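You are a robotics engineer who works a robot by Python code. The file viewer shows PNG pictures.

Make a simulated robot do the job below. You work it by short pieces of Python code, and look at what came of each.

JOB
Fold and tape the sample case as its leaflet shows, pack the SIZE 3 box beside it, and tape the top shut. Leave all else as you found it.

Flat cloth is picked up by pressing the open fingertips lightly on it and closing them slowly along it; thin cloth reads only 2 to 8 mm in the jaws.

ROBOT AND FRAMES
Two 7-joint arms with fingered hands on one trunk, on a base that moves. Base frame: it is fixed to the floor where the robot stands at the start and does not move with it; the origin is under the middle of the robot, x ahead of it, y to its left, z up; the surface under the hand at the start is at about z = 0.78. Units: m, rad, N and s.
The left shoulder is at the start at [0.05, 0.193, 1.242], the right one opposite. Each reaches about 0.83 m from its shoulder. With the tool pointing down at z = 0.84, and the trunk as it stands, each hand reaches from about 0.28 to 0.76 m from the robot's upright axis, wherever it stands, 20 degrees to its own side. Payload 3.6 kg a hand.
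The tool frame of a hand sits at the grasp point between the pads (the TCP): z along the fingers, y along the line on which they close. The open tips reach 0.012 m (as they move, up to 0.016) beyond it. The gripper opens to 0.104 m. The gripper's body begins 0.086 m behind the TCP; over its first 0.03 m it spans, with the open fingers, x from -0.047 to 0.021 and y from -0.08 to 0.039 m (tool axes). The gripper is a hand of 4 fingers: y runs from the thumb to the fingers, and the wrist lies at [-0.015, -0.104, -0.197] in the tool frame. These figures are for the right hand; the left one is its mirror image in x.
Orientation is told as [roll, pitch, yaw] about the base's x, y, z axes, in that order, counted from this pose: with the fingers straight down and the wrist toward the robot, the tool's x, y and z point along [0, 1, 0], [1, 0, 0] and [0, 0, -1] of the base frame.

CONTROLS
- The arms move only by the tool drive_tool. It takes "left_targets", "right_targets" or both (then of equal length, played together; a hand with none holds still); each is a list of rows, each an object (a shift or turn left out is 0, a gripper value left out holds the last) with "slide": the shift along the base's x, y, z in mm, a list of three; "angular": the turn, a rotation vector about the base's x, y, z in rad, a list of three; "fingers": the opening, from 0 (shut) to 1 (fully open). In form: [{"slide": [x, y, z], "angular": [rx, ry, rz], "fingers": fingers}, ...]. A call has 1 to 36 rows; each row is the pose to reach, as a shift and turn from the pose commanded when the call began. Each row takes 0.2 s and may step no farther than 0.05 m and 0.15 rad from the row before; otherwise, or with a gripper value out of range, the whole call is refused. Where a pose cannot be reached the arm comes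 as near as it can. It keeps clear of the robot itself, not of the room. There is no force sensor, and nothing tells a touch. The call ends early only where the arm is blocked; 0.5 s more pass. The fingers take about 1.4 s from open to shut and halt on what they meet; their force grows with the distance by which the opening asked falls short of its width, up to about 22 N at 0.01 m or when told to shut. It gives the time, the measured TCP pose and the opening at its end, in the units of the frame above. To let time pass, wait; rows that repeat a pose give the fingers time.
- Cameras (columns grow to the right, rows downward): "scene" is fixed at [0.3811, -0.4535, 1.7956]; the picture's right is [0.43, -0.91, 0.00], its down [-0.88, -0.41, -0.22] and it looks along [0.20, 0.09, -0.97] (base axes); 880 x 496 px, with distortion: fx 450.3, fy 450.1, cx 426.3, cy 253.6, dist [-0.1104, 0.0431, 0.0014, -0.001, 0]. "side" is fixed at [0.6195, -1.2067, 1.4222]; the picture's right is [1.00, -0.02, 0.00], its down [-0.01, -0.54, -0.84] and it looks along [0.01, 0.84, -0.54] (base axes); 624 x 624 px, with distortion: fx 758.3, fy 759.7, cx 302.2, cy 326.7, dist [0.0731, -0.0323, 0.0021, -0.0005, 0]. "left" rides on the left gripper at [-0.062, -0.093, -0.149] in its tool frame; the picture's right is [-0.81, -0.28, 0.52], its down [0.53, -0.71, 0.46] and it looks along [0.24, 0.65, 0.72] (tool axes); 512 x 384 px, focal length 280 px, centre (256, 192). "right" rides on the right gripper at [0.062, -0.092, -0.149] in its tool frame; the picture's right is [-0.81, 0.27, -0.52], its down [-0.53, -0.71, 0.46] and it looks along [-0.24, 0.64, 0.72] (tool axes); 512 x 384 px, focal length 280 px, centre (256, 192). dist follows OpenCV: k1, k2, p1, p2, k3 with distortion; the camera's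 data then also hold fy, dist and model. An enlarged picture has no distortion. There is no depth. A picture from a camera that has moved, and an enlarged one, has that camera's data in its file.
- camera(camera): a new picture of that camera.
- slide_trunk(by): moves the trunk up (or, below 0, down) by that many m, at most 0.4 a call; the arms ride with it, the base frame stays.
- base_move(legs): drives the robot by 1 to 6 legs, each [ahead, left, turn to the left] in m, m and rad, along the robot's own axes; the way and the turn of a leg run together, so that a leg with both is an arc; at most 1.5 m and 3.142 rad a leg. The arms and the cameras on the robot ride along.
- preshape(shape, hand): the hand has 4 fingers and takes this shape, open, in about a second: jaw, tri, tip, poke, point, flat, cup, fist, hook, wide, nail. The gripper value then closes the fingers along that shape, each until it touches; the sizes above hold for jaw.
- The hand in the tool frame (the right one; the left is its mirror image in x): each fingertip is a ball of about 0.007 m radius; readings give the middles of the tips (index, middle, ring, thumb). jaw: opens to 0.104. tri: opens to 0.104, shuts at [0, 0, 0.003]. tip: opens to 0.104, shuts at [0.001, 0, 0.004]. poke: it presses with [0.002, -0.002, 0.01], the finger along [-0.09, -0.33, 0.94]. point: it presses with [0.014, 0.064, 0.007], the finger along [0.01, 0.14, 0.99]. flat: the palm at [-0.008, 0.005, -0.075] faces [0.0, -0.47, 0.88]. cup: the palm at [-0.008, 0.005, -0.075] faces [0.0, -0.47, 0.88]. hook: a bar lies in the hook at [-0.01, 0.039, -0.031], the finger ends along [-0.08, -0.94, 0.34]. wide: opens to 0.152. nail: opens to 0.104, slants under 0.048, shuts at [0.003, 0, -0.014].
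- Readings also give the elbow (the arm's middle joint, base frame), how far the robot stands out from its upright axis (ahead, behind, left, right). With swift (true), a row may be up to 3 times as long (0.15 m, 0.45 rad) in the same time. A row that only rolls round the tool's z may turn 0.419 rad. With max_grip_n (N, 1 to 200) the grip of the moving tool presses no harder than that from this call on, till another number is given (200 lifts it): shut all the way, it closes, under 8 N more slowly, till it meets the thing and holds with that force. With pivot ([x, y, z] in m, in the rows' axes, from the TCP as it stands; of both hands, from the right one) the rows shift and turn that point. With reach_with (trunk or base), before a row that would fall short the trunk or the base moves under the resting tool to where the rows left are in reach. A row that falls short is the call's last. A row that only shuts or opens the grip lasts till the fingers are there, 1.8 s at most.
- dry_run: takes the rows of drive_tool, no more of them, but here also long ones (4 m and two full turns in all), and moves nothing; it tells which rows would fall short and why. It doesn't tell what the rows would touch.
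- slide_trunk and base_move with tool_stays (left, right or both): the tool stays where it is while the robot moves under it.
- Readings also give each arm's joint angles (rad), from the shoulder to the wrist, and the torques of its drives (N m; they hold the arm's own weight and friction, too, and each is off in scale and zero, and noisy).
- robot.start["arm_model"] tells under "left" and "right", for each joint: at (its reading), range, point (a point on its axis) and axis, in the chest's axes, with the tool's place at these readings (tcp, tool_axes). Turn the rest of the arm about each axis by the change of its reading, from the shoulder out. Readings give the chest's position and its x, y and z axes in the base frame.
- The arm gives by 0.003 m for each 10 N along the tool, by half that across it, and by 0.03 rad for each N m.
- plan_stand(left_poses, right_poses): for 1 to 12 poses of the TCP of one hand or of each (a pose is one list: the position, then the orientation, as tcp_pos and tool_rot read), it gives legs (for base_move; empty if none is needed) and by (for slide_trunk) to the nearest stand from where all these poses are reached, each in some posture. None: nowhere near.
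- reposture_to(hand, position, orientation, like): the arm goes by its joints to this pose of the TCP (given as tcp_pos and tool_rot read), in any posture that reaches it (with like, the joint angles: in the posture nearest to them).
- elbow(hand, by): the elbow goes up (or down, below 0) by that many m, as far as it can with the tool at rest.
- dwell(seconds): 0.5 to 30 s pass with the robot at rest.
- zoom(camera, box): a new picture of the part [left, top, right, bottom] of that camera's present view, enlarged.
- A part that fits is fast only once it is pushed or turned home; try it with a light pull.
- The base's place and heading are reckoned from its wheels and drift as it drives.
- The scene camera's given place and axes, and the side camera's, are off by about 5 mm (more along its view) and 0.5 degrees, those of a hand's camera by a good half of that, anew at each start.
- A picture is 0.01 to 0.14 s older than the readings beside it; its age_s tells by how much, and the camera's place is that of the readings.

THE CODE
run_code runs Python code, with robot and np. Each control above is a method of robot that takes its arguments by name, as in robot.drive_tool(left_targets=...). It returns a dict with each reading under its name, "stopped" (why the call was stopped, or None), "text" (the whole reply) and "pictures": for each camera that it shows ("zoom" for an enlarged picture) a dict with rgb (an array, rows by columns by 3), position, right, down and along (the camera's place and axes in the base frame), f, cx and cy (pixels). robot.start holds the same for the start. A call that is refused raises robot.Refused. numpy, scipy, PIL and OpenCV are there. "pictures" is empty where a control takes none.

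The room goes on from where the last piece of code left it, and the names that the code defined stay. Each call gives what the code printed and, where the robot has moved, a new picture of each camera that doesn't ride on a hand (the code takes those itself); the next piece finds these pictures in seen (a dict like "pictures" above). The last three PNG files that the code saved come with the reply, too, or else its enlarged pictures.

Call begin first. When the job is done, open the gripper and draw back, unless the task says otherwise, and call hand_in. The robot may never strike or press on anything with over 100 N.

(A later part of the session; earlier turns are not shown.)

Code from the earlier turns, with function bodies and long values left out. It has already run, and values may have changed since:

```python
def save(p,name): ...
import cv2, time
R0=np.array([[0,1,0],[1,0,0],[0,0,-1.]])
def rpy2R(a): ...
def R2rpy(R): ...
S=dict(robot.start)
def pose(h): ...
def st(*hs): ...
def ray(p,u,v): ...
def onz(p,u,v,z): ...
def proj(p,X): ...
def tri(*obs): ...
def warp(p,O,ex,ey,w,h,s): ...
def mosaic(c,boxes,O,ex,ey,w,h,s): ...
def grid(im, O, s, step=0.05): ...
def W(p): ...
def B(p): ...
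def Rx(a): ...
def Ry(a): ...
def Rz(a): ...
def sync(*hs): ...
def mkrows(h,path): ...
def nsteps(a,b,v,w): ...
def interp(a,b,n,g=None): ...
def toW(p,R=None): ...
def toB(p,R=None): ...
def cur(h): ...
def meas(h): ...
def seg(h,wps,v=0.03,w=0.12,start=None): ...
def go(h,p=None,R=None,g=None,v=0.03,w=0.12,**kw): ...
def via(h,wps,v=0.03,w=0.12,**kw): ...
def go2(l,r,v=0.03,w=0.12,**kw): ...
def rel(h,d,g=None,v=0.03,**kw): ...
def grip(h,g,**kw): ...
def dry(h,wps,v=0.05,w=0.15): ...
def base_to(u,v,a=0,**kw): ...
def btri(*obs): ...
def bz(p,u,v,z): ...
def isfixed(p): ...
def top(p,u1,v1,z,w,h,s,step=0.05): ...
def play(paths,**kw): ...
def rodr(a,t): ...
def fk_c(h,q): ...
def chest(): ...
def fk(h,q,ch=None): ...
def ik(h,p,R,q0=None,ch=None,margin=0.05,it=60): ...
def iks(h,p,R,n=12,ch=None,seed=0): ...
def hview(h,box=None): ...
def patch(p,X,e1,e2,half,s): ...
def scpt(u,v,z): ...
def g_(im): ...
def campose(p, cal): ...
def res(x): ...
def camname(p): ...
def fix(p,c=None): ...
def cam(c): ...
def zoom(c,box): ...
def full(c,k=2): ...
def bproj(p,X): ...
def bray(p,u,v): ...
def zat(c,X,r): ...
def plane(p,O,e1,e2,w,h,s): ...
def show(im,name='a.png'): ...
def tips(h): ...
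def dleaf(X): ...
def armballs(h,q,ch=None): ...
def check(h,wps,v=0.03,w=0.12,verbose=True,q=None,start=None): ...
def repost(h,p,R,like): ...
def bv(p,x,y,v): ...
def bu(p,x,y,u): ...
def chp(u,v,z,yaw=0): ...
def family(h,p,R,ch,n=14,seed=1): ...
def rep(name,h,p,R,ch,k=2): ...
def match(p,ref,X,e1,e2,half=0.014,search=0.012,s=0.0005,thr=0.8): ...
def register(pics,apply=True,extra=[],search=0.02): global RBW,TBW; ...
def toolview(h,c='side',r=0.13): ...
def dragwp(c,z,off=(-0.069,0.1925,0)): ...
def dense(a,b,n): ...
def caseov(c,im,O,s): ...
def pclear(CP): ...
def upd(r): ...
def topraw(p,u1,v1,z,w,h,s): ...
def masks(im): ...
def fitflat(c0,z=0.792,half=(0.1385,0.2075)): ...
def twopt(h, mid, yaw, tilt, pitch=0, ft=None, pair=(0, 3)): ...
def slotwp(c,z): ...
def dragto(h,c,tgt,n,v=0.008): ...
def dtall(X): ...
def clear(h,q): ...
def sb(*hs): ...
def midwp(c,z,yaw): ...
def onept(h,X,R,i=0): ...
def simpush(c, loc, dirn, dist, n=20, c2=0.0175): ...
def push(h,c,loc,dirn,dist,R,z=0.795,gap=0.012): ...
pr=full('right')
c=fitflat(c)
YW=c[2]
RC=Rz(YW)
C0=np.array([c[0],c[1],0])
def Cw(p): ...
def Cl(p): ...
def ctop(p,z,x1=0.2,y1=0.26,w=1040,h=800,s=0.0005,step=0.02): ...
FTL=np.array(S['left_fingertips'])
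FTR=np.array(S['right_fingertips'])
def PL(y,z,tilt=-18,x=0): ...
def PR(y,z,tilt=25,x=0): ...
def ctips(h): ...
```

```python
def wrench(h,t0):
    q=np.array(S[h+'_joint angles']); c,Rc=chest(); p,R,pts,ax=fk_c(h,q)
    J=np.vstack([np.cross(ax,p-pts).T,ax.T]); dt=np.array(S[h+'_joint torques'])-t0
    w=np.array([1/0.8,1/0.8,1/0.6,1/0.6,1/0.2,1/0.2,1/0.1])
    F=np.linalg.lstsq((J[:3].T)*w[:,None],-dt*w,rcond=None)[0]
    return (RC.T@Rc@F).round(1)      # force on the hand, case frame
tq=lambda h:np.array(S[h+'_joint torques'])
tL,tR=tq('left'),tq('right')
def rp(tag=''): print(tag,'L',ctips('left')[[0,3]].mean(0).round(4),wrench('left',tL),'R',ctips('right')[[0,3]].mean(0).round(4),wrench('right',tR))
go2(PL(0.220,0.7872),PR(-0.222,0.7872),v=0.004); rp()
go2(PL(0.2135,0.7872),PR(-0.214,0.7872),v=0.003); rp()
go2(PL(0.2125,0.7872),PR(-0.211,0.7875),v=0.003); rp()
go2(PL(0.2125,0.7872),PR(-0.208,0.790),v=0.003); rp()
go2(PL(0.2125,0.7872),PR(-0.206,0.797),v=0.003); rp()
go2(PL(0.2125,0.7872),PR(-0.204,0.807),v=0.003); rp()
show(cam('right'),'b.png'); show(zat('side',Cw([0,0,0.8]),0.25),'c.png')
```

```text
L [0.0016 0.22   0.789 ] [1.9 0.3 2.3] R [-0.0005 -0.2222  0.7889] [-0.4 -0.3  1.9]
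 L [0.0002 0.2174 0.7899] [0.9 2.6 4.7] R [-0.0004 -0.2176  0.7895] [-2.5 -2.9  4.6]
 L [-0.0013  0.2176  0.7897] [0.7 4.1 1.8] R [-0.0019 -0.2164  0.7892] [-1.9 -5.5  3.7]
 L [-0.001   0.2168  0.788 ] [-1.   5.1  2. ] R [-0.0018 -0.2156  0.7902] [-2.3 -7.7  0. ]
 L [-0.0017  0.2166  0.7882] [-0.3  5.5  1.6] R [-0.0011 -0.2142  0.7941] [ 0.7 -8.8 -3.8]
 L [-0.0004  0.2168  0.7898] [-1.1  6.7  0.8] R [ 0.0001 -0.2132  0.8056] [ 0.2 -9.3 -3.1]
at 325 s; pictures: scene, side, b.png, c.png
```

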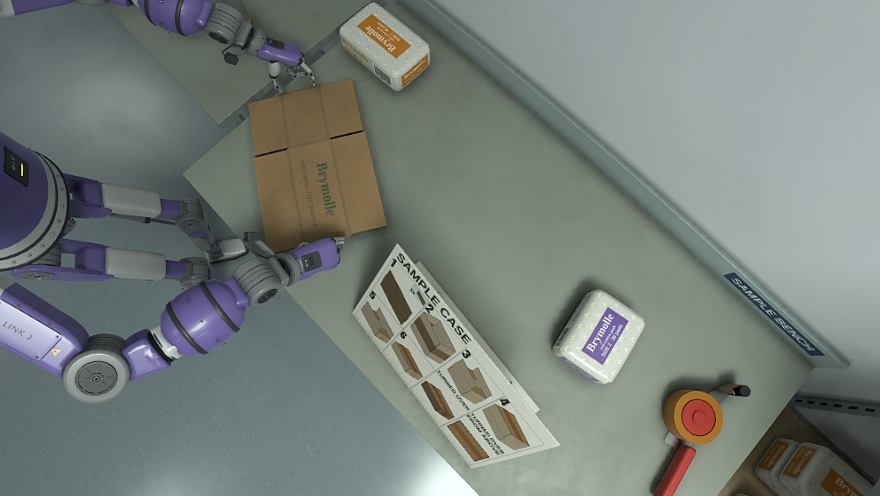

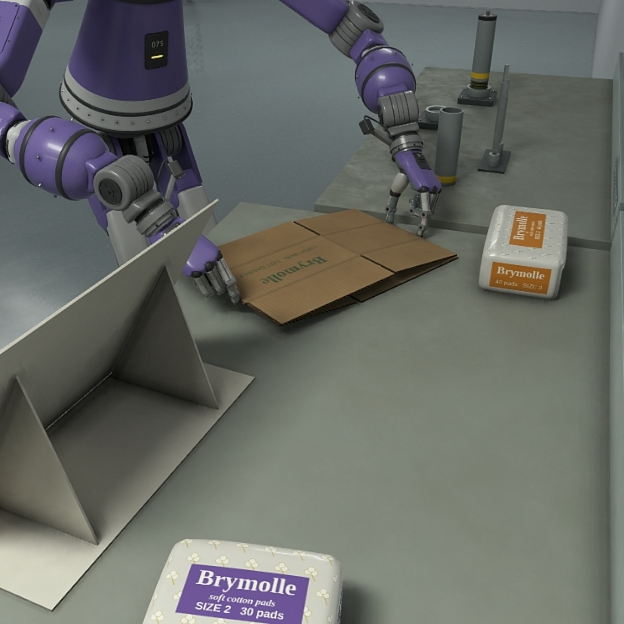

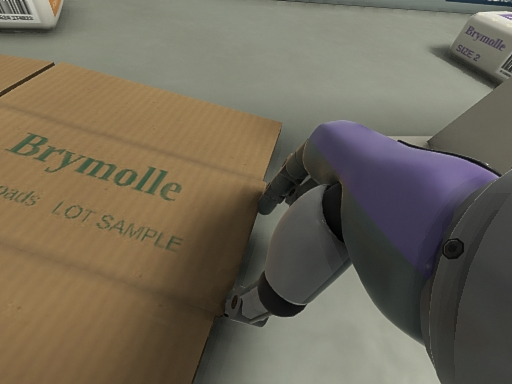

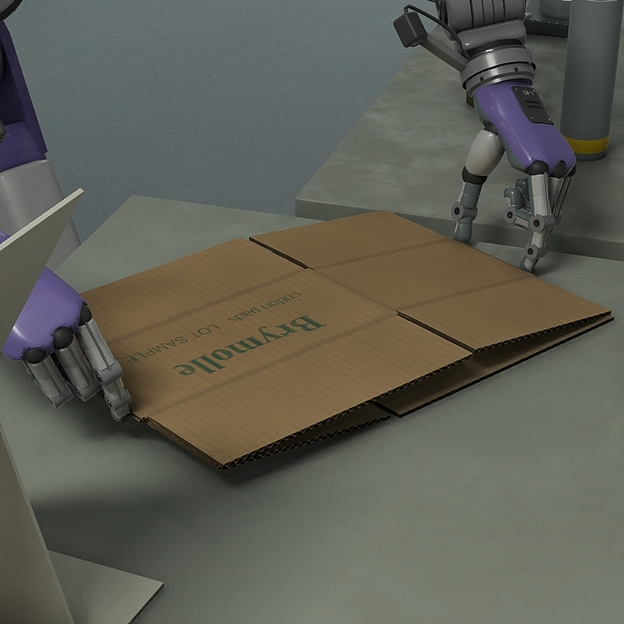

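```python
By,Bz=-0.0435,0.782
def arc(th,off=(-0.001,-0.003),r=0.165):
    t=np.radians(th); return By-r*np.cos(t)+off[0],Bz+r*np.sin(t)+off[1]
for th,o in ((14,0.002),(20,0.001),(28,0),(36,-0.001),(44,-0.002),(52,-0.002),(60,-0.002)):
    go2(PL(0.2135,0.7872),PR(*arc(th,(o,-0.003))),v=0.008); rp(th)
sb(); show(cam('right'),'b.png'); show(zat('side',Cw([0,0.03,0.85]),0.25),'c.png')
```

```text
14 L [-0.002   0.2178  0.7889] [-2.2  6.2  4.1] R [ 0.0002 -0.2105  0.8185] [ 0.6 -9.8 -2.3]
20 L [-0.0022  0.218   0.7889] [-2.5  6.1  4.4] R [ 0.0006 -0.2061  0.8336] [ 0.8 -8.6 -2.8]
28 L [-0.0018  0.2184  0.7888] [-1.4  6.6  2.3] R [ 0.0018 -0.1985  0.8562] [ 0.5 -8.9 -1.7]
36 L [-0.0005  0.2174  0.7896] [0.1 7.  1.1] R [ 0.0014 -0.1866  0.8772] [-0.8 -9.7  0.6]
44 L [-0.0005  0.2176  0.7897] [0.2 7.  0.8] R [ 0.0012 -0.1715  0.8948] [ -1.6 -10.2   2.8]
52 L [0.0007 0.2182 0.7894] [-2.4  5.3  3.1] R [-0.0011 -0.1498  0.9082] [-0.8 -3.6 -1.8]
60 L [0.0007 0.217  0.7899] [-0.4  4.5  2.6] R [-0.0007 -0.1309  0.9203] [-1.3 -3.7 -2.2]
left p [0.7517 0.4075 0.7931] err mm [1.9 3.  3.1] rot err [ 0.4  0.2 -0. ] open 0.0624 q [0.953, 0.85, -1.004, 1.464, 0.822, -0.592, 0.747] el [0.549 0.757 1.068]
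right p [0.5671 0.1102 0.9242] err mm [-1.9 -1.4 -0.9] rot err [-0.3  0.1 -0.1] open 0.0625 q [1.019, 0.766, -0.815, 1.787, 0.791, -0.97, 0.922] el [0.138 0.064 1.071]
t 332.0 base [0.172 0.509] -32.5 chest [0.195 0.495 1.252] bow 20.2 trunk [-0.471, 0.065]
clearance L,R 0.079 0.155
at 332 s; pictures: scene, side, b.png, c.png
```

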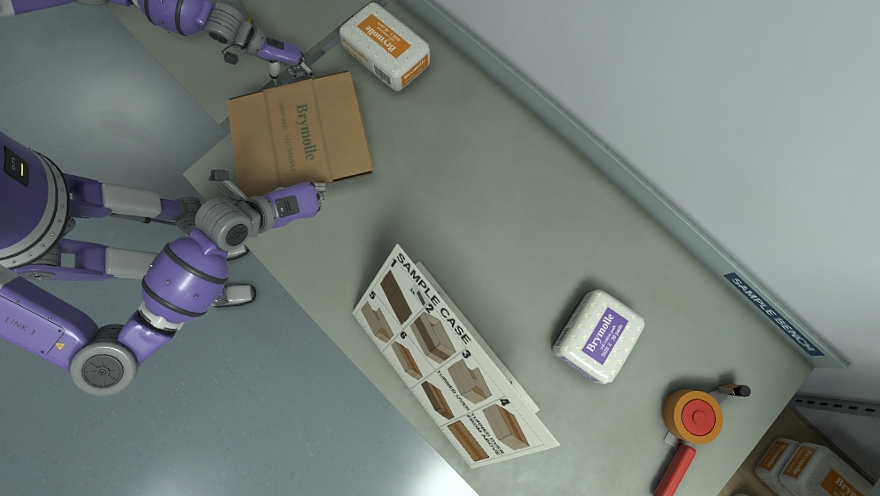

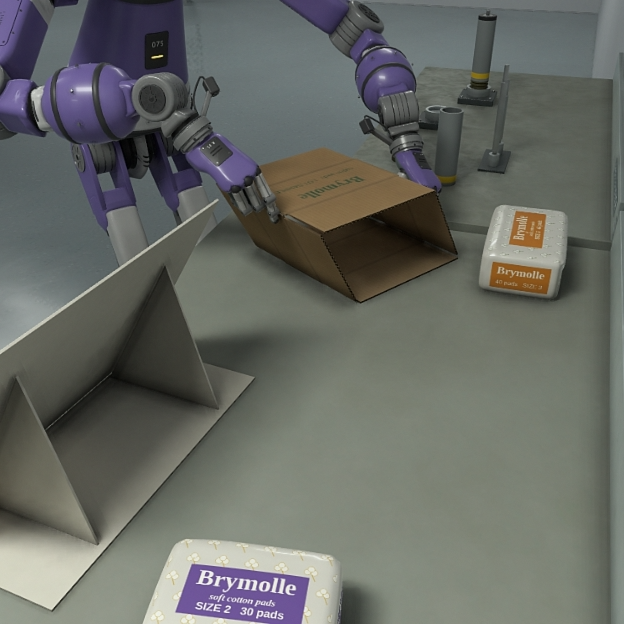

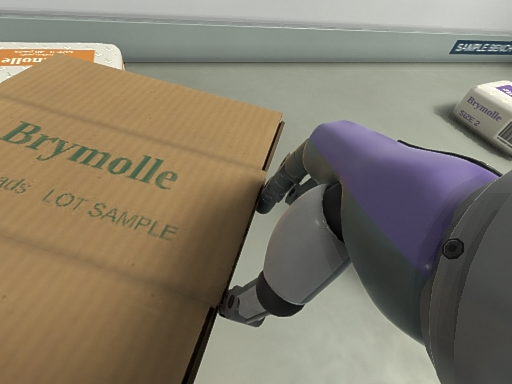

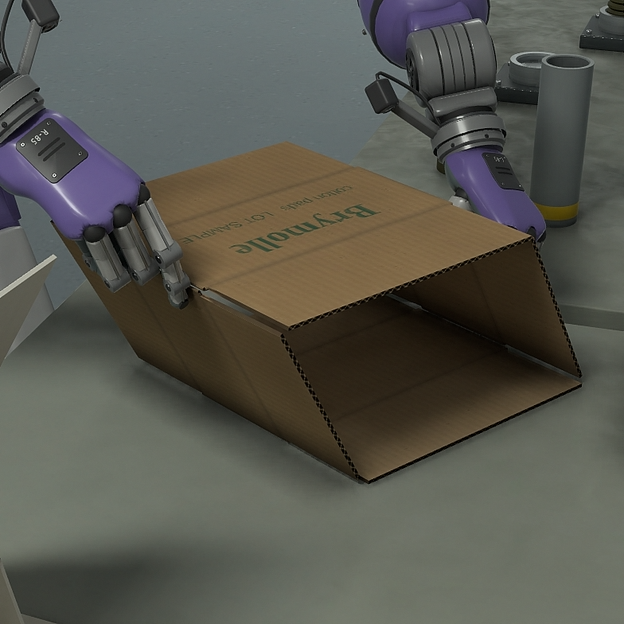

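```python
def onface(th,s=0.15,d=0.008):
    t=np.radians(th); return By-s*np.cos(t)-d*np.sin(t),Bz+s*np.sin(t)-d*np.cos(t)
go2(PL(0.2145,0.7872,-25),PR(*arc(68,(-0.004,-0.005))),v=0.008,w=0.05); rp(68)
go2(PL(0.2145,0.7872,-25),PR(*onface(78,0.155)),v=0.008); rp(78)
ims=[]
def endview(c='side',x=0.138): 
    p=zat(c,Cw([x,0.05,0.86]),0.2); return grid(plane(p,Cw([x,0.32,1.0]),RC@[0,-1,0],[0,0,-1],600,300,0.0008),(1.0,0.32),0.0008,0.05)
ims.append(endview())
for th in (70,62,54):
    go('right',*PR(*onface(th,0.155)),v=0.008); rp(th); ims.append(endview())
show(np.vstack([np.hstack(ims[:2]),np.hstack(ims[2:])])); sb()
```

```text
68 L [0.0011 0.2159 0.7896] [-0.9  3.   1.7] R [-0.0007 -0.1122  0.9296] [-1.5 -3.9 -1.5]
78 L [0.0002 0.2165 0.789 ] [-0.1  3.   1.6] R [-0.0006 -0.0844  0.9326] [-2.4 -4.  -1. ]
70 L [0.0006 0.2162 0.7894] [-1.3  2.8  3.9] R [-0.0014 -0.1058  0.9233] [-0.5 -1.9 -2.7]
62 L [0.0003 0.2152 0.79  ] [-1.   2.2  2.1] R [-0.0017 -0.1238  0.9162] [-2.  -2.6 -1.4]
54 L [0.0001 0.215  0.79  ] [-1.2  2.   2.8] R [-0.0014 -0.1422  0.9034] [-1.4 -1.4 -2.1]
left p [0.7515 0.4071 0.7929] err mm [1.  1.4 3. ] rot err [ 0.4 -0.1 -0. ] open 0.061 q [0.979, 0.878, -1.065, 1.407, 1.065, -0.454, 0.621] el [0.556 0.762 1.076]
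right p [0.5605 0.1008 0.9068] err mm [-1.6  0.3  0.9] rot err [-0.2 -0.  -0. ] open 0.0625 q [0.993, 0.787, -0.824, 1.751, 0.805, -0.904, 0.888] el [0.131 0.063 1.067]
t 337.4 base [0.172 0.509] -32.5 chest [0.196 0.494 1.252] bow 20.3 trunk [-0.471, 0.065]
clearance L,R 0.065 0.141
at 337 s; pictures: scene, side, a.png
```

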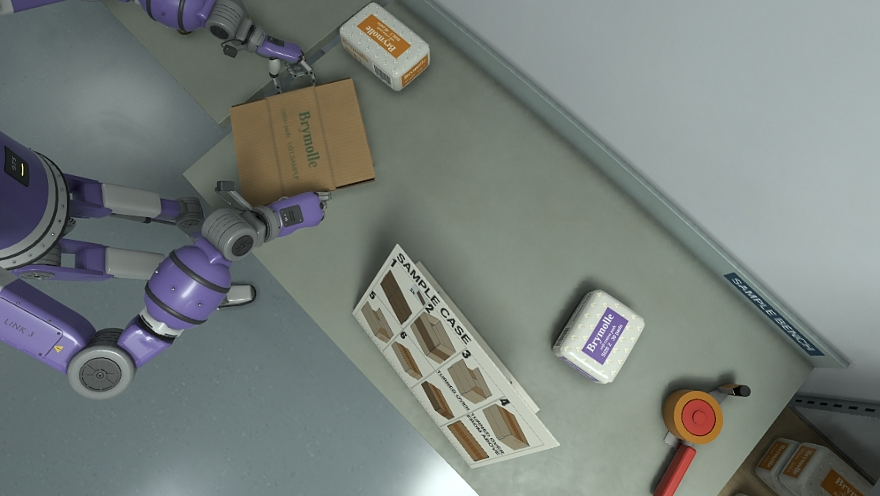

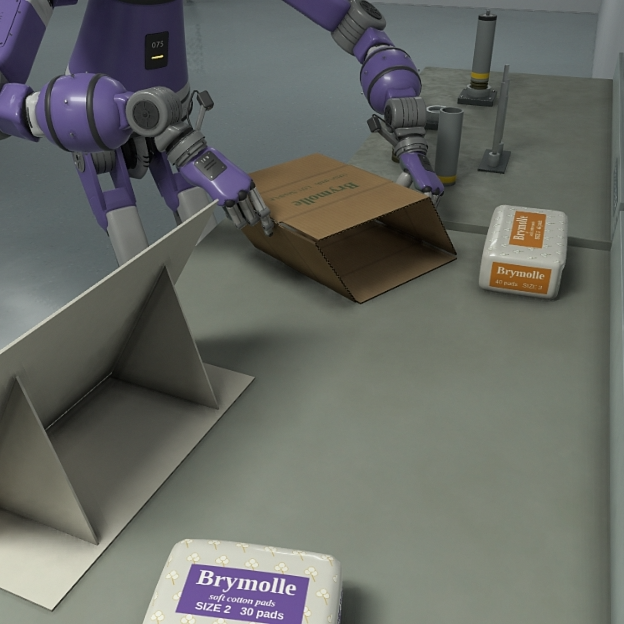

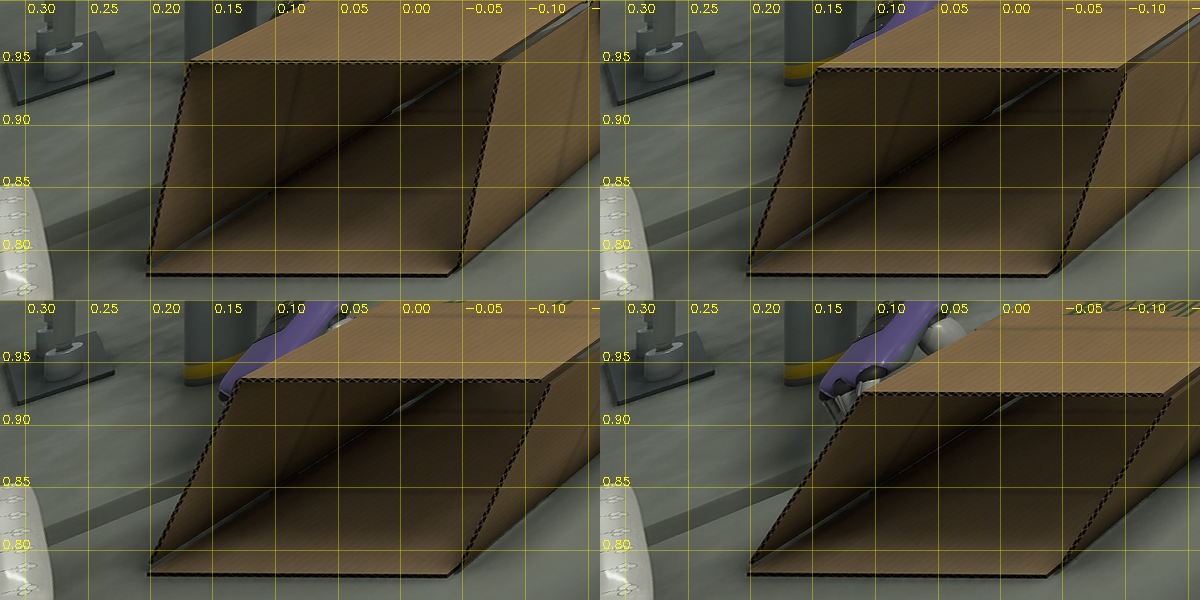

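```python
ims=[]
for th in (46,38,30,22):
    go('right',*PR(*onface(th,0.16)),v=0.008); rp(th); ims.append(endview())
show(np.vstack([np.hstack(ims[:2]),np.hstack(ims[2:])])); sb()
```

```text
46 L [-0.0004  0.2146  0.7898] [-1.4  1.7  2.3] R [-0.0006 -0.161   0.8914] [-2.3 -1.4 -1.6]
38 L [-0.0009  0.214   0.7906] [0.1 1.  2.2] R [-0.0016 -0.1748  0.874 ] [-1.1 -0.3 -2.2]
30 L [0.0002 0.2144 0.7902] [-1.   1.1  2.2] R [-0.0014 -0.1875  0.8546] [-1.6 -0.9 -1.4]
22 L [-0.0003  0.2148  0.7889] [-1.6  1.   3.3] R [ 0.0002 -0.1956  0.8356] [-1.9 -0.7 -1.1]
left p [0.7513 0.4071 0.7917] err mm [0.8 1.5 1.8] rot err [ 0.3 -0.1 -0. ] open 0.0623 q [0.979, 0.878, -1.063, 1.407, 1.065, -0.454, 0.623] el [0.553 0.759 1.072]
right p [0.5334 0.0546 0.8385] err mm [-0.4 -0.3  0.7] rot err [-0.2  0.2 -0. ] open 0.0628 q [0.908, 0.822, -0.836, 1.553, 0.932, -0.677, 0.672] el [0.109 0.068 1.063]
t 341.3 base [0.172 0.509] -32.5 chest [0.196 0.494 1.252] bow 20.3 trunk [-0.471, 0.065]
clearance L,R 0.065 0.09
at 341 s; pictures: scene, side, a.png
```

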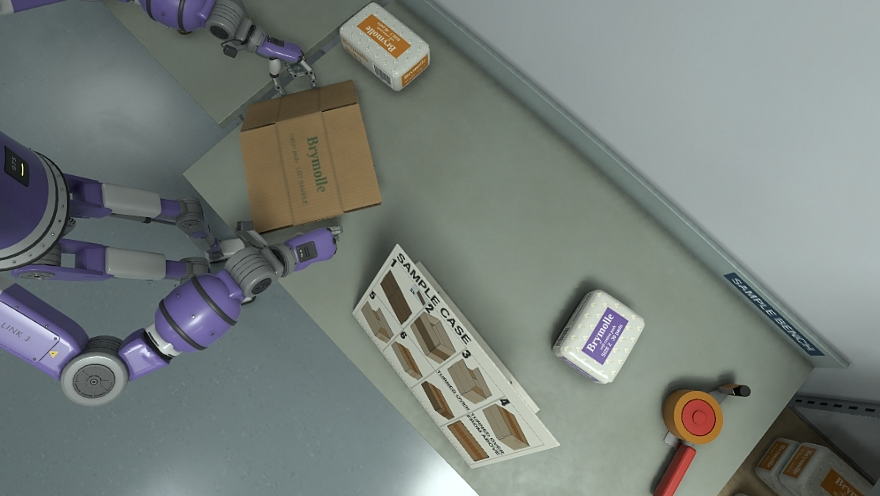

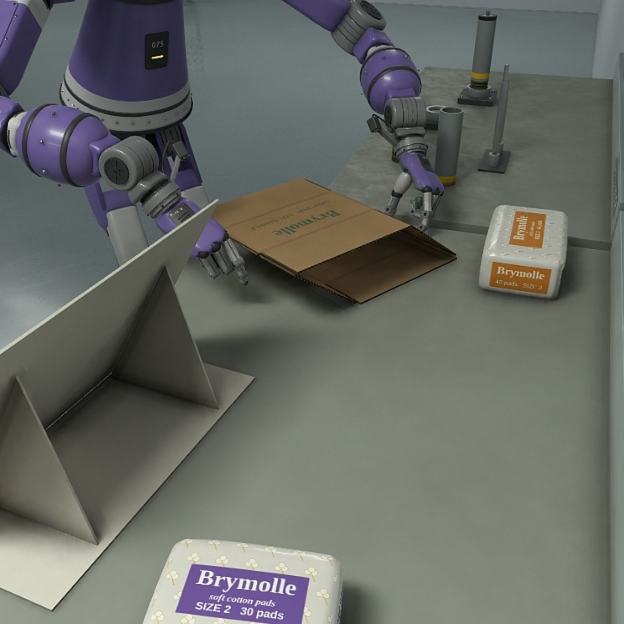

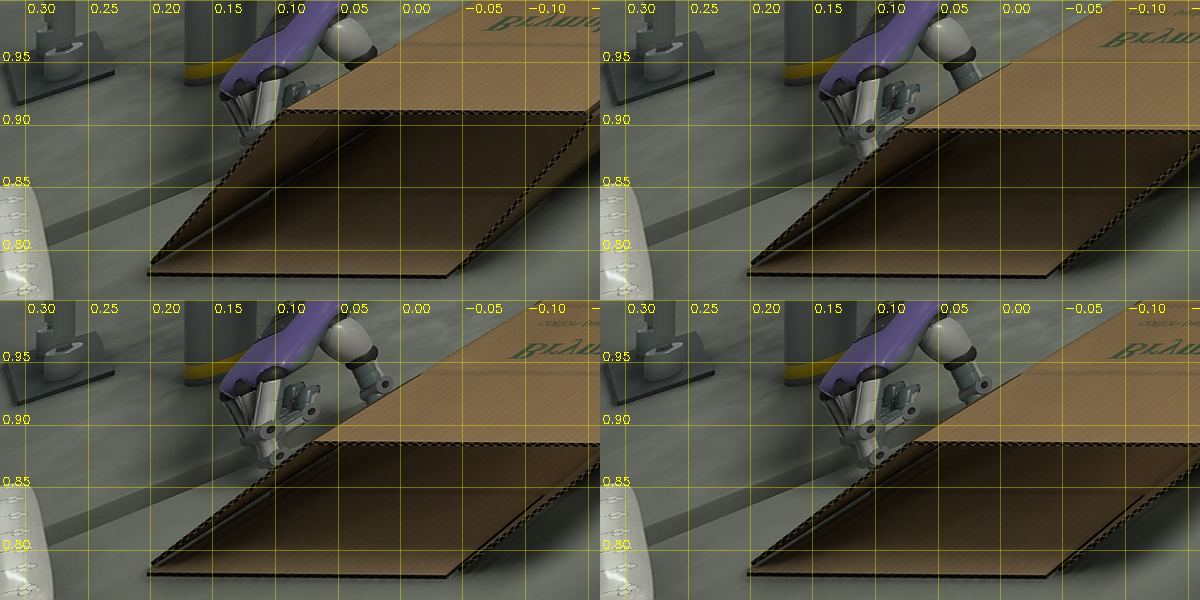

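```python
via('left',[PL(0.23,0.83,-20),PL(0.24,0.98,-10)])
go('left',Cw([-0.15,0.26,1.0]),RC@R0)
upd(robot.preshape(shape='poke',hand='left')); upd(robot.dwell(seconds=0.5)); print(S['left_fingertips'])
Rh=RC@Ry(-27)@R0
w=[onept('left',Cw([-0.21,0.16,0.95]),Rh),onept('left',Cw([-0.19,0.135,0.83]),Rh),onept('left',Cw([-0.124,0.135,0.805]),Rh)]
assert check('left',w); via('left',w); sb()
show(cam('left'),'a.png'); show(zat('scene',Cw([-0.1,0.1,0.82]),0.15),'b.png'); show(cam('right'),'c.png')
```

```text
[[-0.0022, 0.0007, 0.002], [0.009, -0.0039, -0.0472], [0.0255, -0.0066, -0.0547], [-0.0058, -0.0035, -0.0414]]
left worst (0.03, 'j4 row 6') fails [(0, 0.018), (1, 0.04), (2, 0.057), (3, 0.062), (4, 0.053), (5, 0.031)] leaf 0.176 q_end [ 0.39  0.75 -0.94  2.04 -0.67 -1.02  1.45] elbow [0.44 0.8  1.  ]
Traceback (most recent call last):
  File "code60", line 7, in <module>
    assert check('left',w); via('left',w); sb()
           ~~~~~^^^^^^^^^^
AssertionError
at 347 s; pictures: scene, side
```

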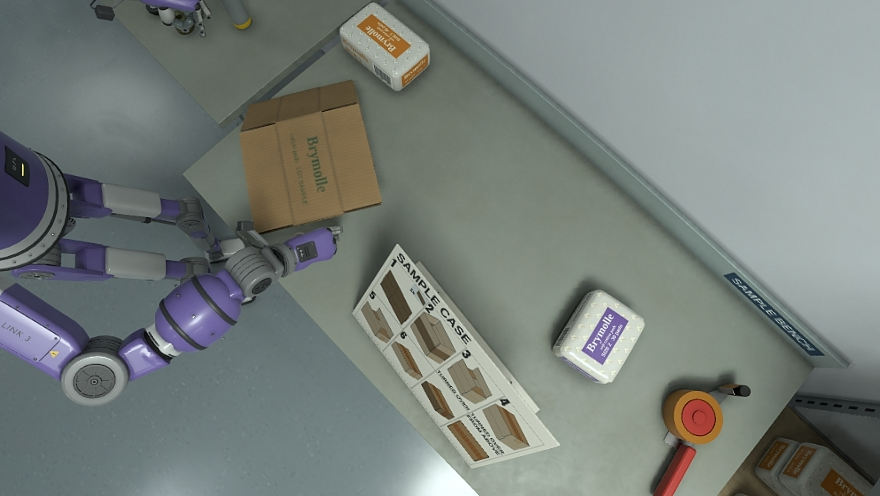

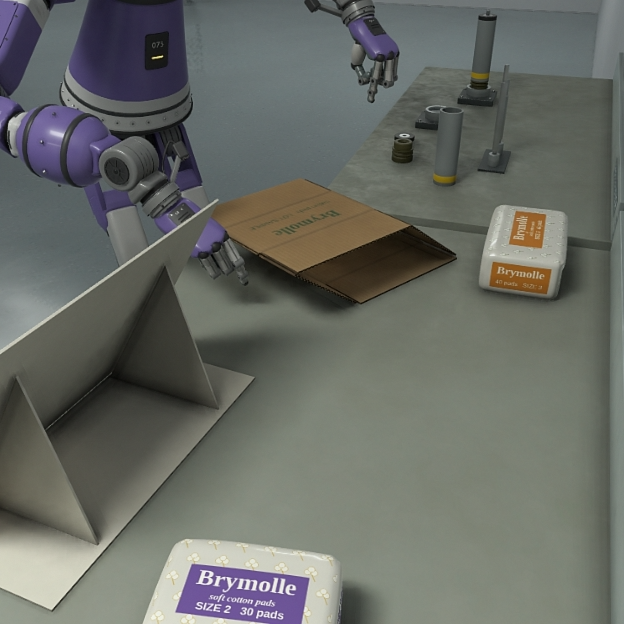

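```python
Rh=RC@Ry(-30)@R0
w=[onept('left',Cw([-0.15,0.26,0.88]),RC@Ry(-8)@R0),onept('left',Cw([-0.185,0.22,0.83]),RC@Ry(-15)@R0),onept('left',Cw([-0.185,0.06,0.815]),Rh),onept('left',Cw([-0.15,0.056,0.805]),Rh)]
assert check('left',w); via('left',w); sb()
show(cam('left'),'a.png'); show(zat('scene',Cw([-0.1,0.1,0.82]),0.15),'b.png'); show(cam('right'),'c.png')
```

```text
left worst (0.07, 'j4 row 0') fails [] leaf 0.136 q_end [ 0.6   0.61 -1.32  2.   -0.8  -1.3   1.57] elbow [0.46 0.74 0.98]
left p [0.5383 0.3522 0.8053] err mm [ 0.2  0.5 -1.1] rot err [ 0.1 -0.2  0.1] open 0.0 q [0.616, 0.607, -1.346, 1.991, -0.798, -1.316, 1.585] el [0.464 0.734 0.982]
right p [0.5335 0.0544 0.838 ] err mm [-0.4 -0.4  0.2] rot err [-0.2  0.2 -0. ] open 0.0628 q [0.906, 0.82, -0.836, 1.552, 0.929, -0.677, 0.672] el [0.107 0.067 1.062]
t 350.3 base [0.172 0.509] -32.5 chest [0.196 0.494 1.252] bow 20.3 trunk [-0.471, 0.065]
clearance L,R 0.227 0.091
at 350 s; pictures: scene, side, a.png, b.png, c.png
```

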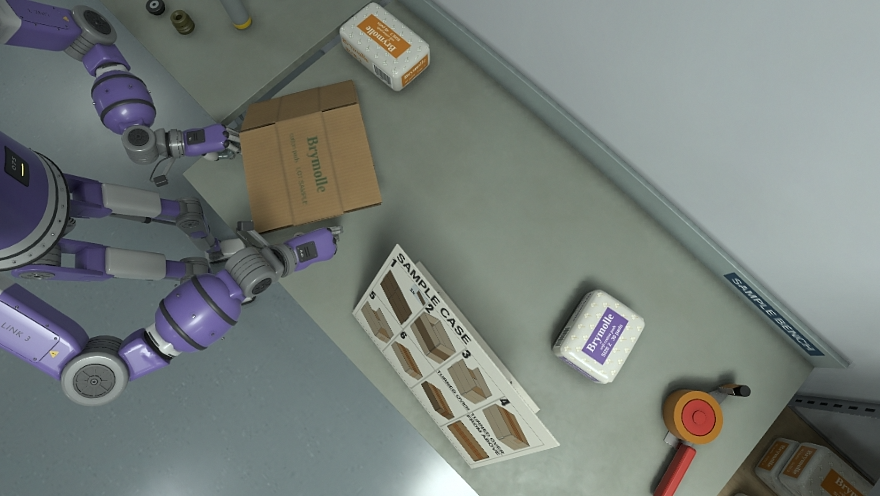

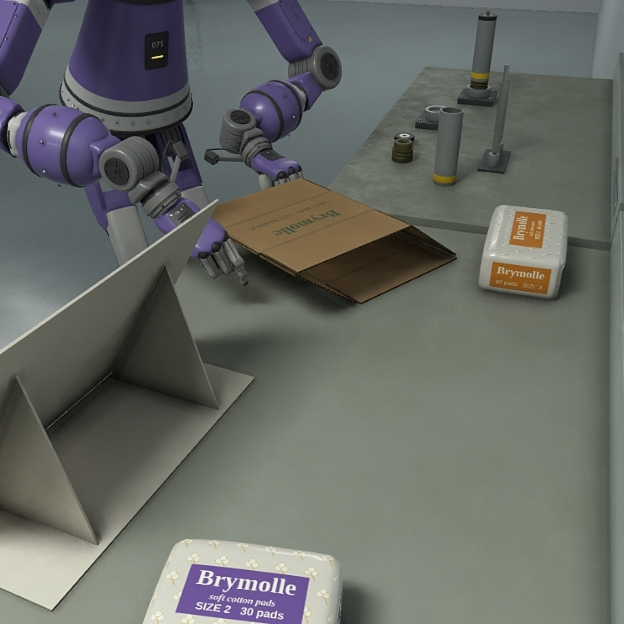

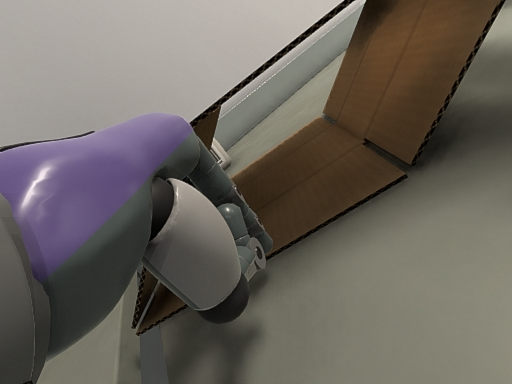

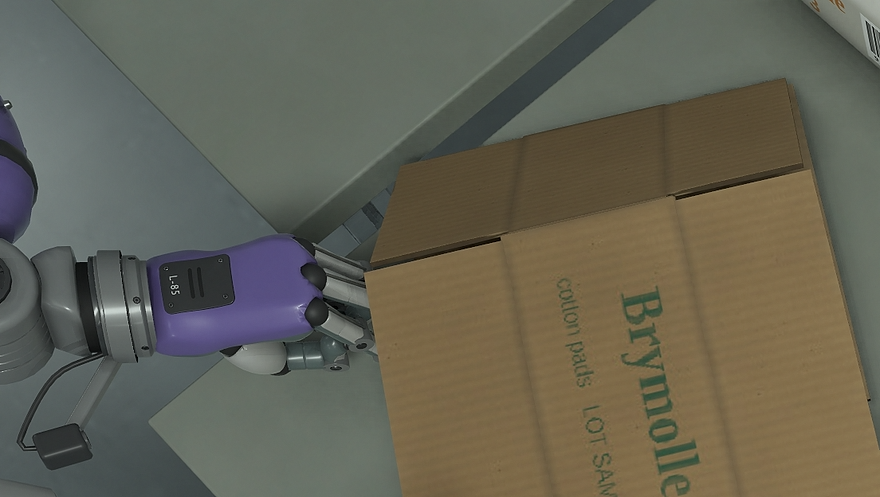

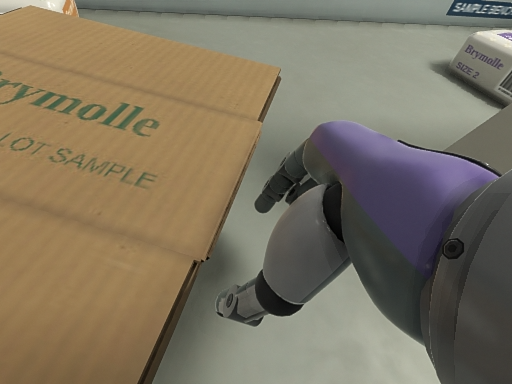

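```python
via('left',[onept('left',Cw([-0.127,0.056,0.799]),Rh)],v=0.008); tL=tq('left')
def rp(tag=''): print(tag,'L',ctips('left')[0],wrench('left',tL),'R',ctips('right')[[0,3]].mean(0).round(4),wrench('right',tR))
rel('left',[0,0,-0.007],v=0.003); rp(); rel('left',[0,0,-0.004],v=0.003); rp()
ims=[]
via('right',[PR(*onface(th,0.155),x=-0.004) for th in (30,38,46,54,62,70)],v=0.01); rp(70); ims.append(endview())
via('right',[PR(*onface(th,0.152),x=-0.004) for th in (78,84,90)],v=0.01); rp(90); ims.append(endview())
show(np.hstack(ims)); show(cam('left'),'b.png')
```

```text
L [-0.1261  0.0563  0.792 ] [0.2 0.1 0.1] R [ 0.0004 -0.1955  0.8352] [-1.1 -0.4 -1.9]
 L [-0.1292  0.0572  0.7888] [ 0.3 -0.3  4.3] R [ 0.0002 -0.1955  0.8354] [-1.2 -0.2 -1.8]
70 L [-0.1268  0.0567  0.7881] [-0.5  0.1  4.7] R [-0.005  -0.1063  0.9243] [-1.2 -2.6 -3.2]
90 L [-0.1279  0.0574  0.7873] [1.7 0.4 4.8] R [-0.0039 -0.0529  0.9346] [-2.  -3.9 -3. ]
at 359 s; pictures: scene, side, a.png, b.png
```

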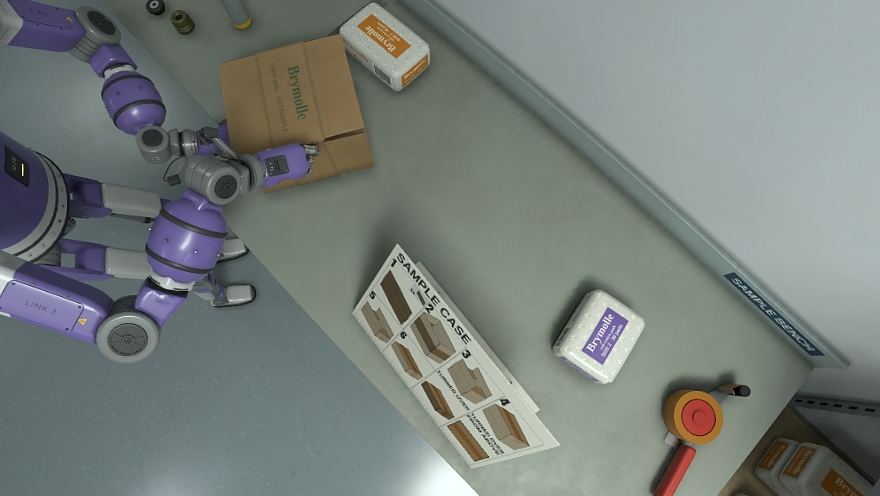

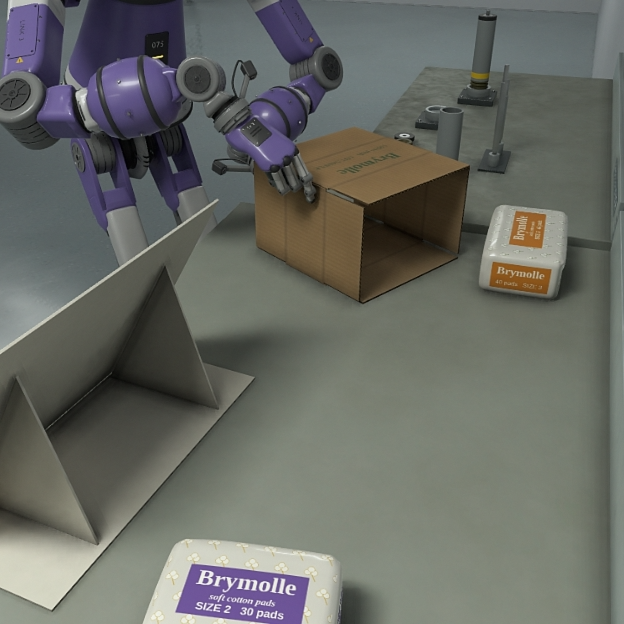

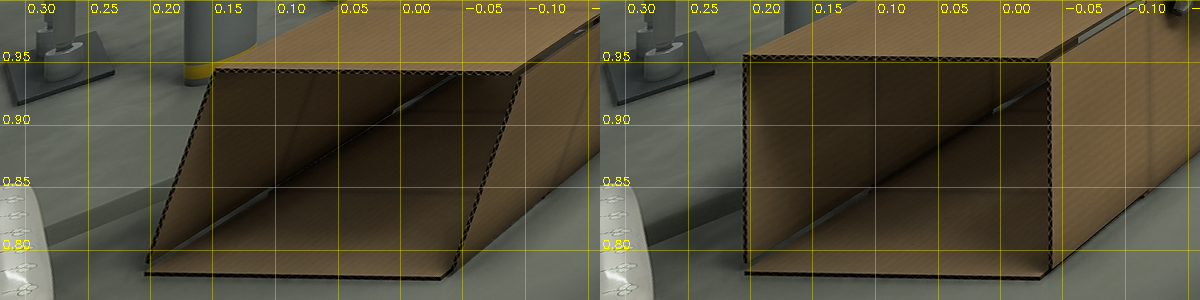

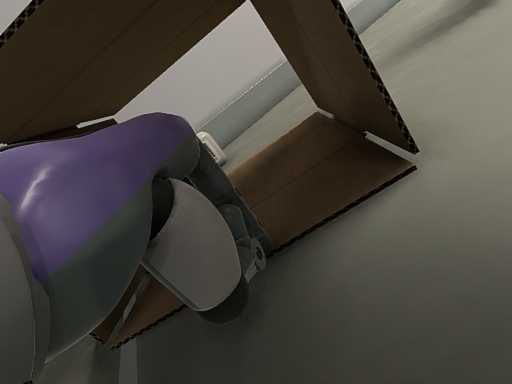

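```python
p=zoom('left',[200,180,330,290]); im=p['rgb'].copy(); uv=bproj(p,tips('left')[0]); cv2.circle(im,(int(uv[0]),int(uv[1])),4,(255,0,0),-1); show(im,'a.png')
p=cam('left'); print(Cl(bz(p,416,167,0.7835)),Cl(bz(p,300,236,0.7835)),Cl(bz(p,113,346,0.7835))); print(S['left_fingertips'],ctips('left'))
```

```text
[-0.1357 -0.0426  0.7835] [-0.1373  0.031   0.7835] [-0.1393  0.192   0.7835]
[[-0.0022, -0.0009, 0.0031], [0.009, -0.0039, -0.0472], [0.0255, -0.0066, -0.0547], [-0.0058, -0.0035, -0.0414]] [[-0.1279  0.0574  0.7873]
 [-0.1559  0.0684  0.8292]
 [-0.1621  0.0849  0.8344]
 [-0.1527  0.0536  0.8244]]
at 359 s; pictures: a.png
```

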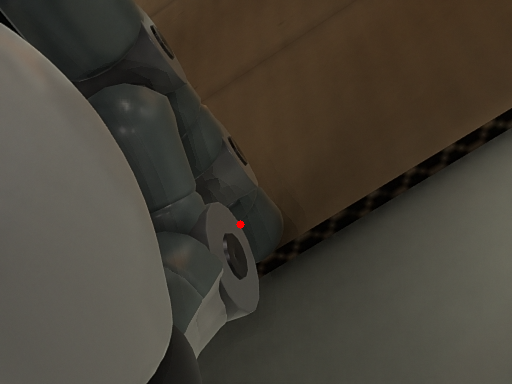

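```python
rel('left',[0,0,-0.003],v=0.003); rp()
ims=[]
via('right',[PR(*onface(th,0.152),x=-0.004) for th in (97,104,110)],v=0.01); rp(110); ims.append(endview())
via('right',[PR(*onface(th,0.152),x=-0.004) for th in (116,121,126)],v=0.01); rp(126); ims.append(endview())
show(np.hstack(ims)); show(cam('left'),'b.png')
```

```text
L [-0.1286  0.0585  0.7888] [2.  0.3 9.8] R [-0.0057 -0.0525  0.935 ] [-0.8 -3.  -2.3]
110 L [-0.127   0.0585  0.7874] [-3.6  0.4 10.1] R [-0.0036  0.0011  0.9288] [-1.1 -3.2 -2.1]
126 L [-0.1265  0.0587  0.7875] [-3.5  0.8 10.9] R [-0.0039  0.0406  0.9112] [-1.  -4.5 -2.5]
at 364 s; pictures: scene, side, a.png, b.png
```

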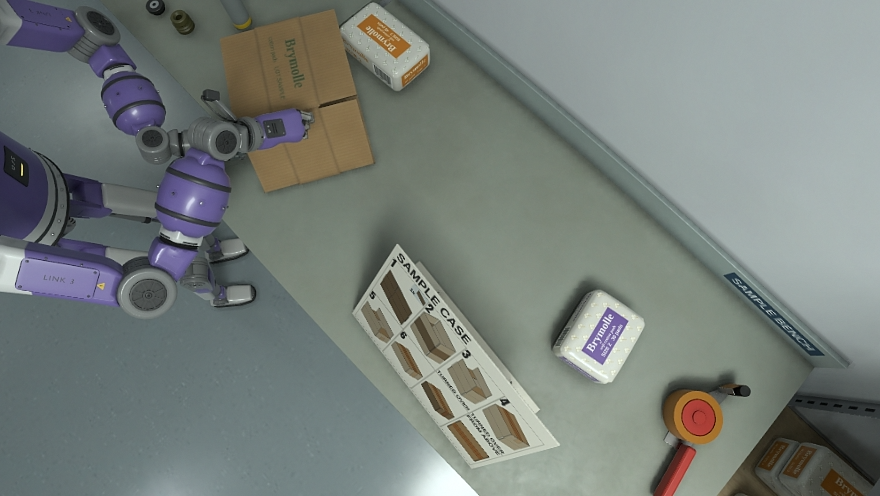

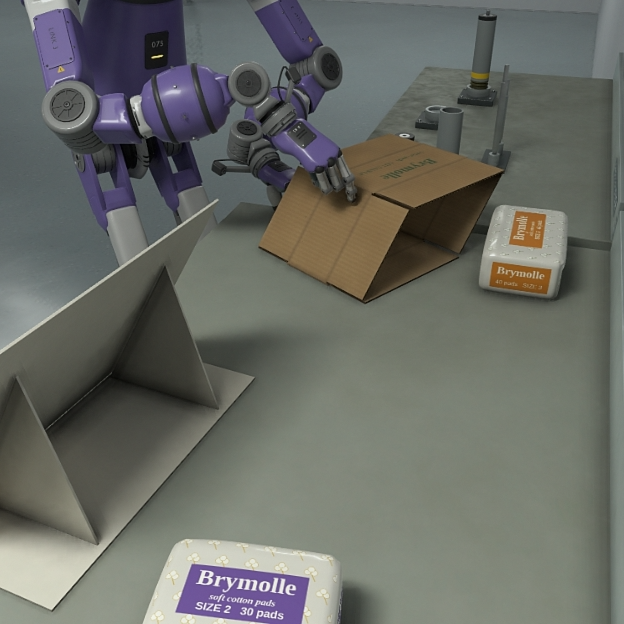

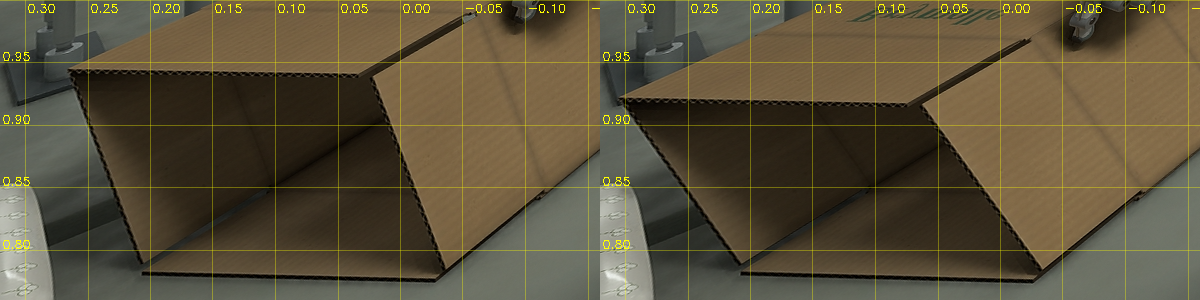

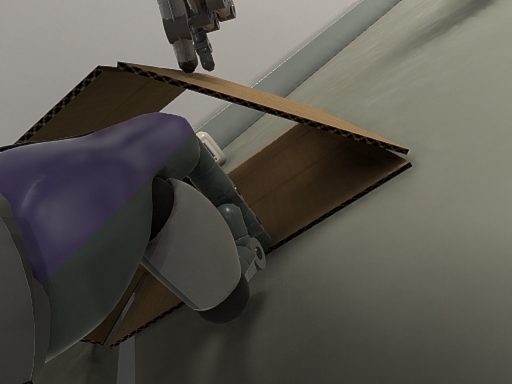

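```python
ims=[]
via('right',[PR(*onface(th,0.152),x=-0.004) for th in (118,110,102,94,86)],v=0.01); rp(); ims.append(endview())
via('right',[PR(*onface(th,0.152),x=-0.004) for th in (78,70,64)],v=0.01); rp(); ims.append(endview())
show(np.hstack(ims)); show(cam('left'),'b.png')
```

```text
L [-0.1259  0.0572  0.7863] [-1.2  0.   9.9] R [-0.004  -0.0625  0.9331] [-1.5 -1.7 -2.2]
 L [-0.1255  0.0579  0.7863] [-1.6 -0.5  8.8] R [-0.0042 -0.1182  0.9168] [-1.5 -0.9 -2.1]
at 369 s; pictures: scene, side, a.png, b.png
```

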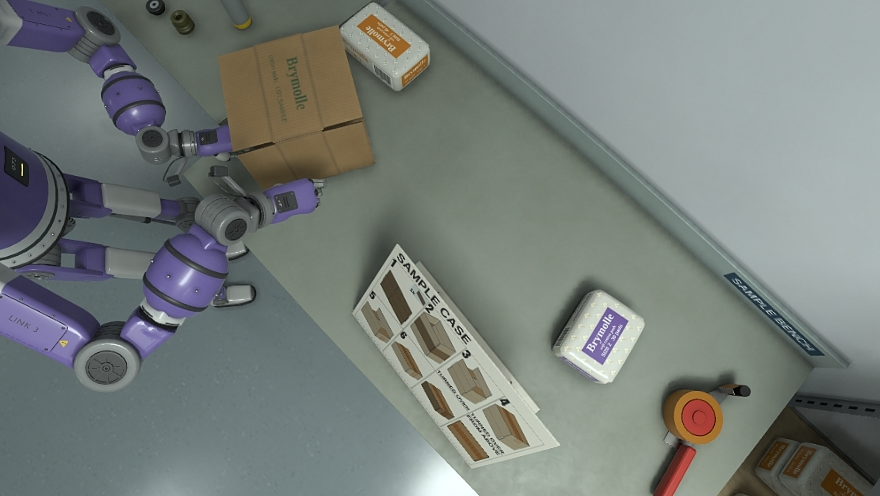

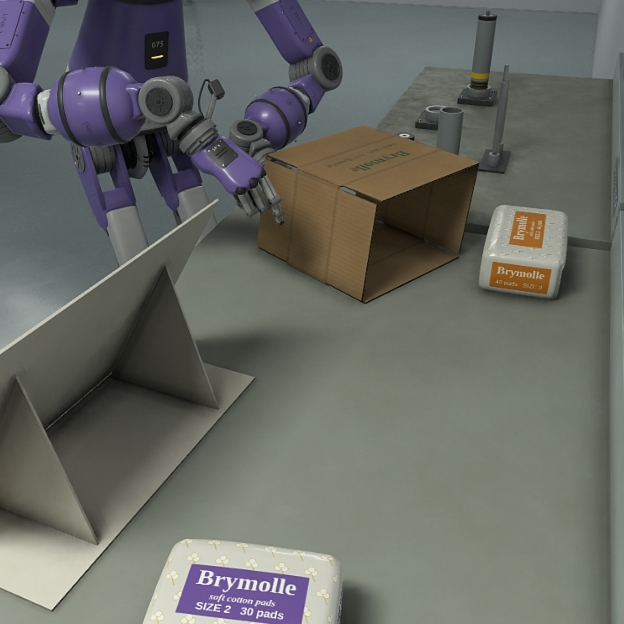

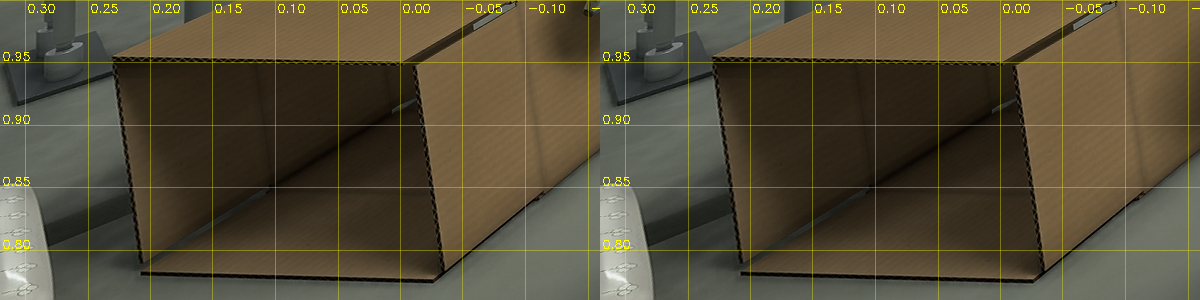

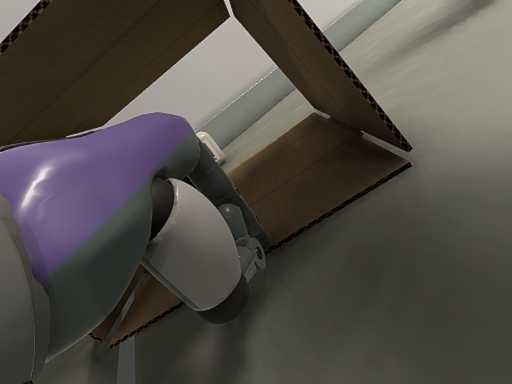

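```python
def topw(th,dz=0,s=0.05):
    t=np.radians(th); return PR(-0.040-0.167*np.cos(t)+s,0.7865+0.167*np.sin(t)+0.007+dz,0)
via('right',[PR(-0.12,0.99,10),topw(97,0.03)]); go('right',*topw(97,0.006),v=0.008); tR=tq('right'); rp()
for dz in (0.002,-0.001,-0.003): go('right',*topw(97,dz),v=0.003); rp(dz)
ims=[]
via('right',[topw(th,-0.003) for th in (92,86,80,75)],v=0.008); rp(); ims.append(endview())
via('right',[topw(th,-0.002) for th in (70,66)],v=0.008); rp(); ims.append(endview())
show(np.hstack(ims))
```

```text
L [-0.1251  0.0579  0.7864] [-1.9  0.1  9.9] R [-0.0004  0.0317  0.9656] [0. 0. 0.]
0.002 L [-0.1253  0.058   0.7864] [-2.2  0.2 10.2] R [0.0006 0.0306 0.9636] [-0.1 -0.3  5.1]
-0.001 L [-0.1254  0.058   0.7863] [-1.4 -0.3  9.8] R [-0.0006  0.0316  0.9622] [0.2 1.5 9.1]
-0.003 L [-0.1255  0.058   0.7863] [-1.5 -0.1  9.8] R [-0.001   0.0317  0.9624] [-0.9  1.8 12.2]
 L [-0.1255  0.0579  0.7863] [-0.8  0.1  8.8] R [ 0.0026 -0.0358  0.9602] [-1.3 -3.5 15.8]
 L [-0.1253  0.0581  0.7864] [-0.8  0.7  8.9] R [ 0.0008 -0.0608  0.95  ] [-1.3 -4.8 13.3]
at 378 s; pictures: scene, side, a.png
```

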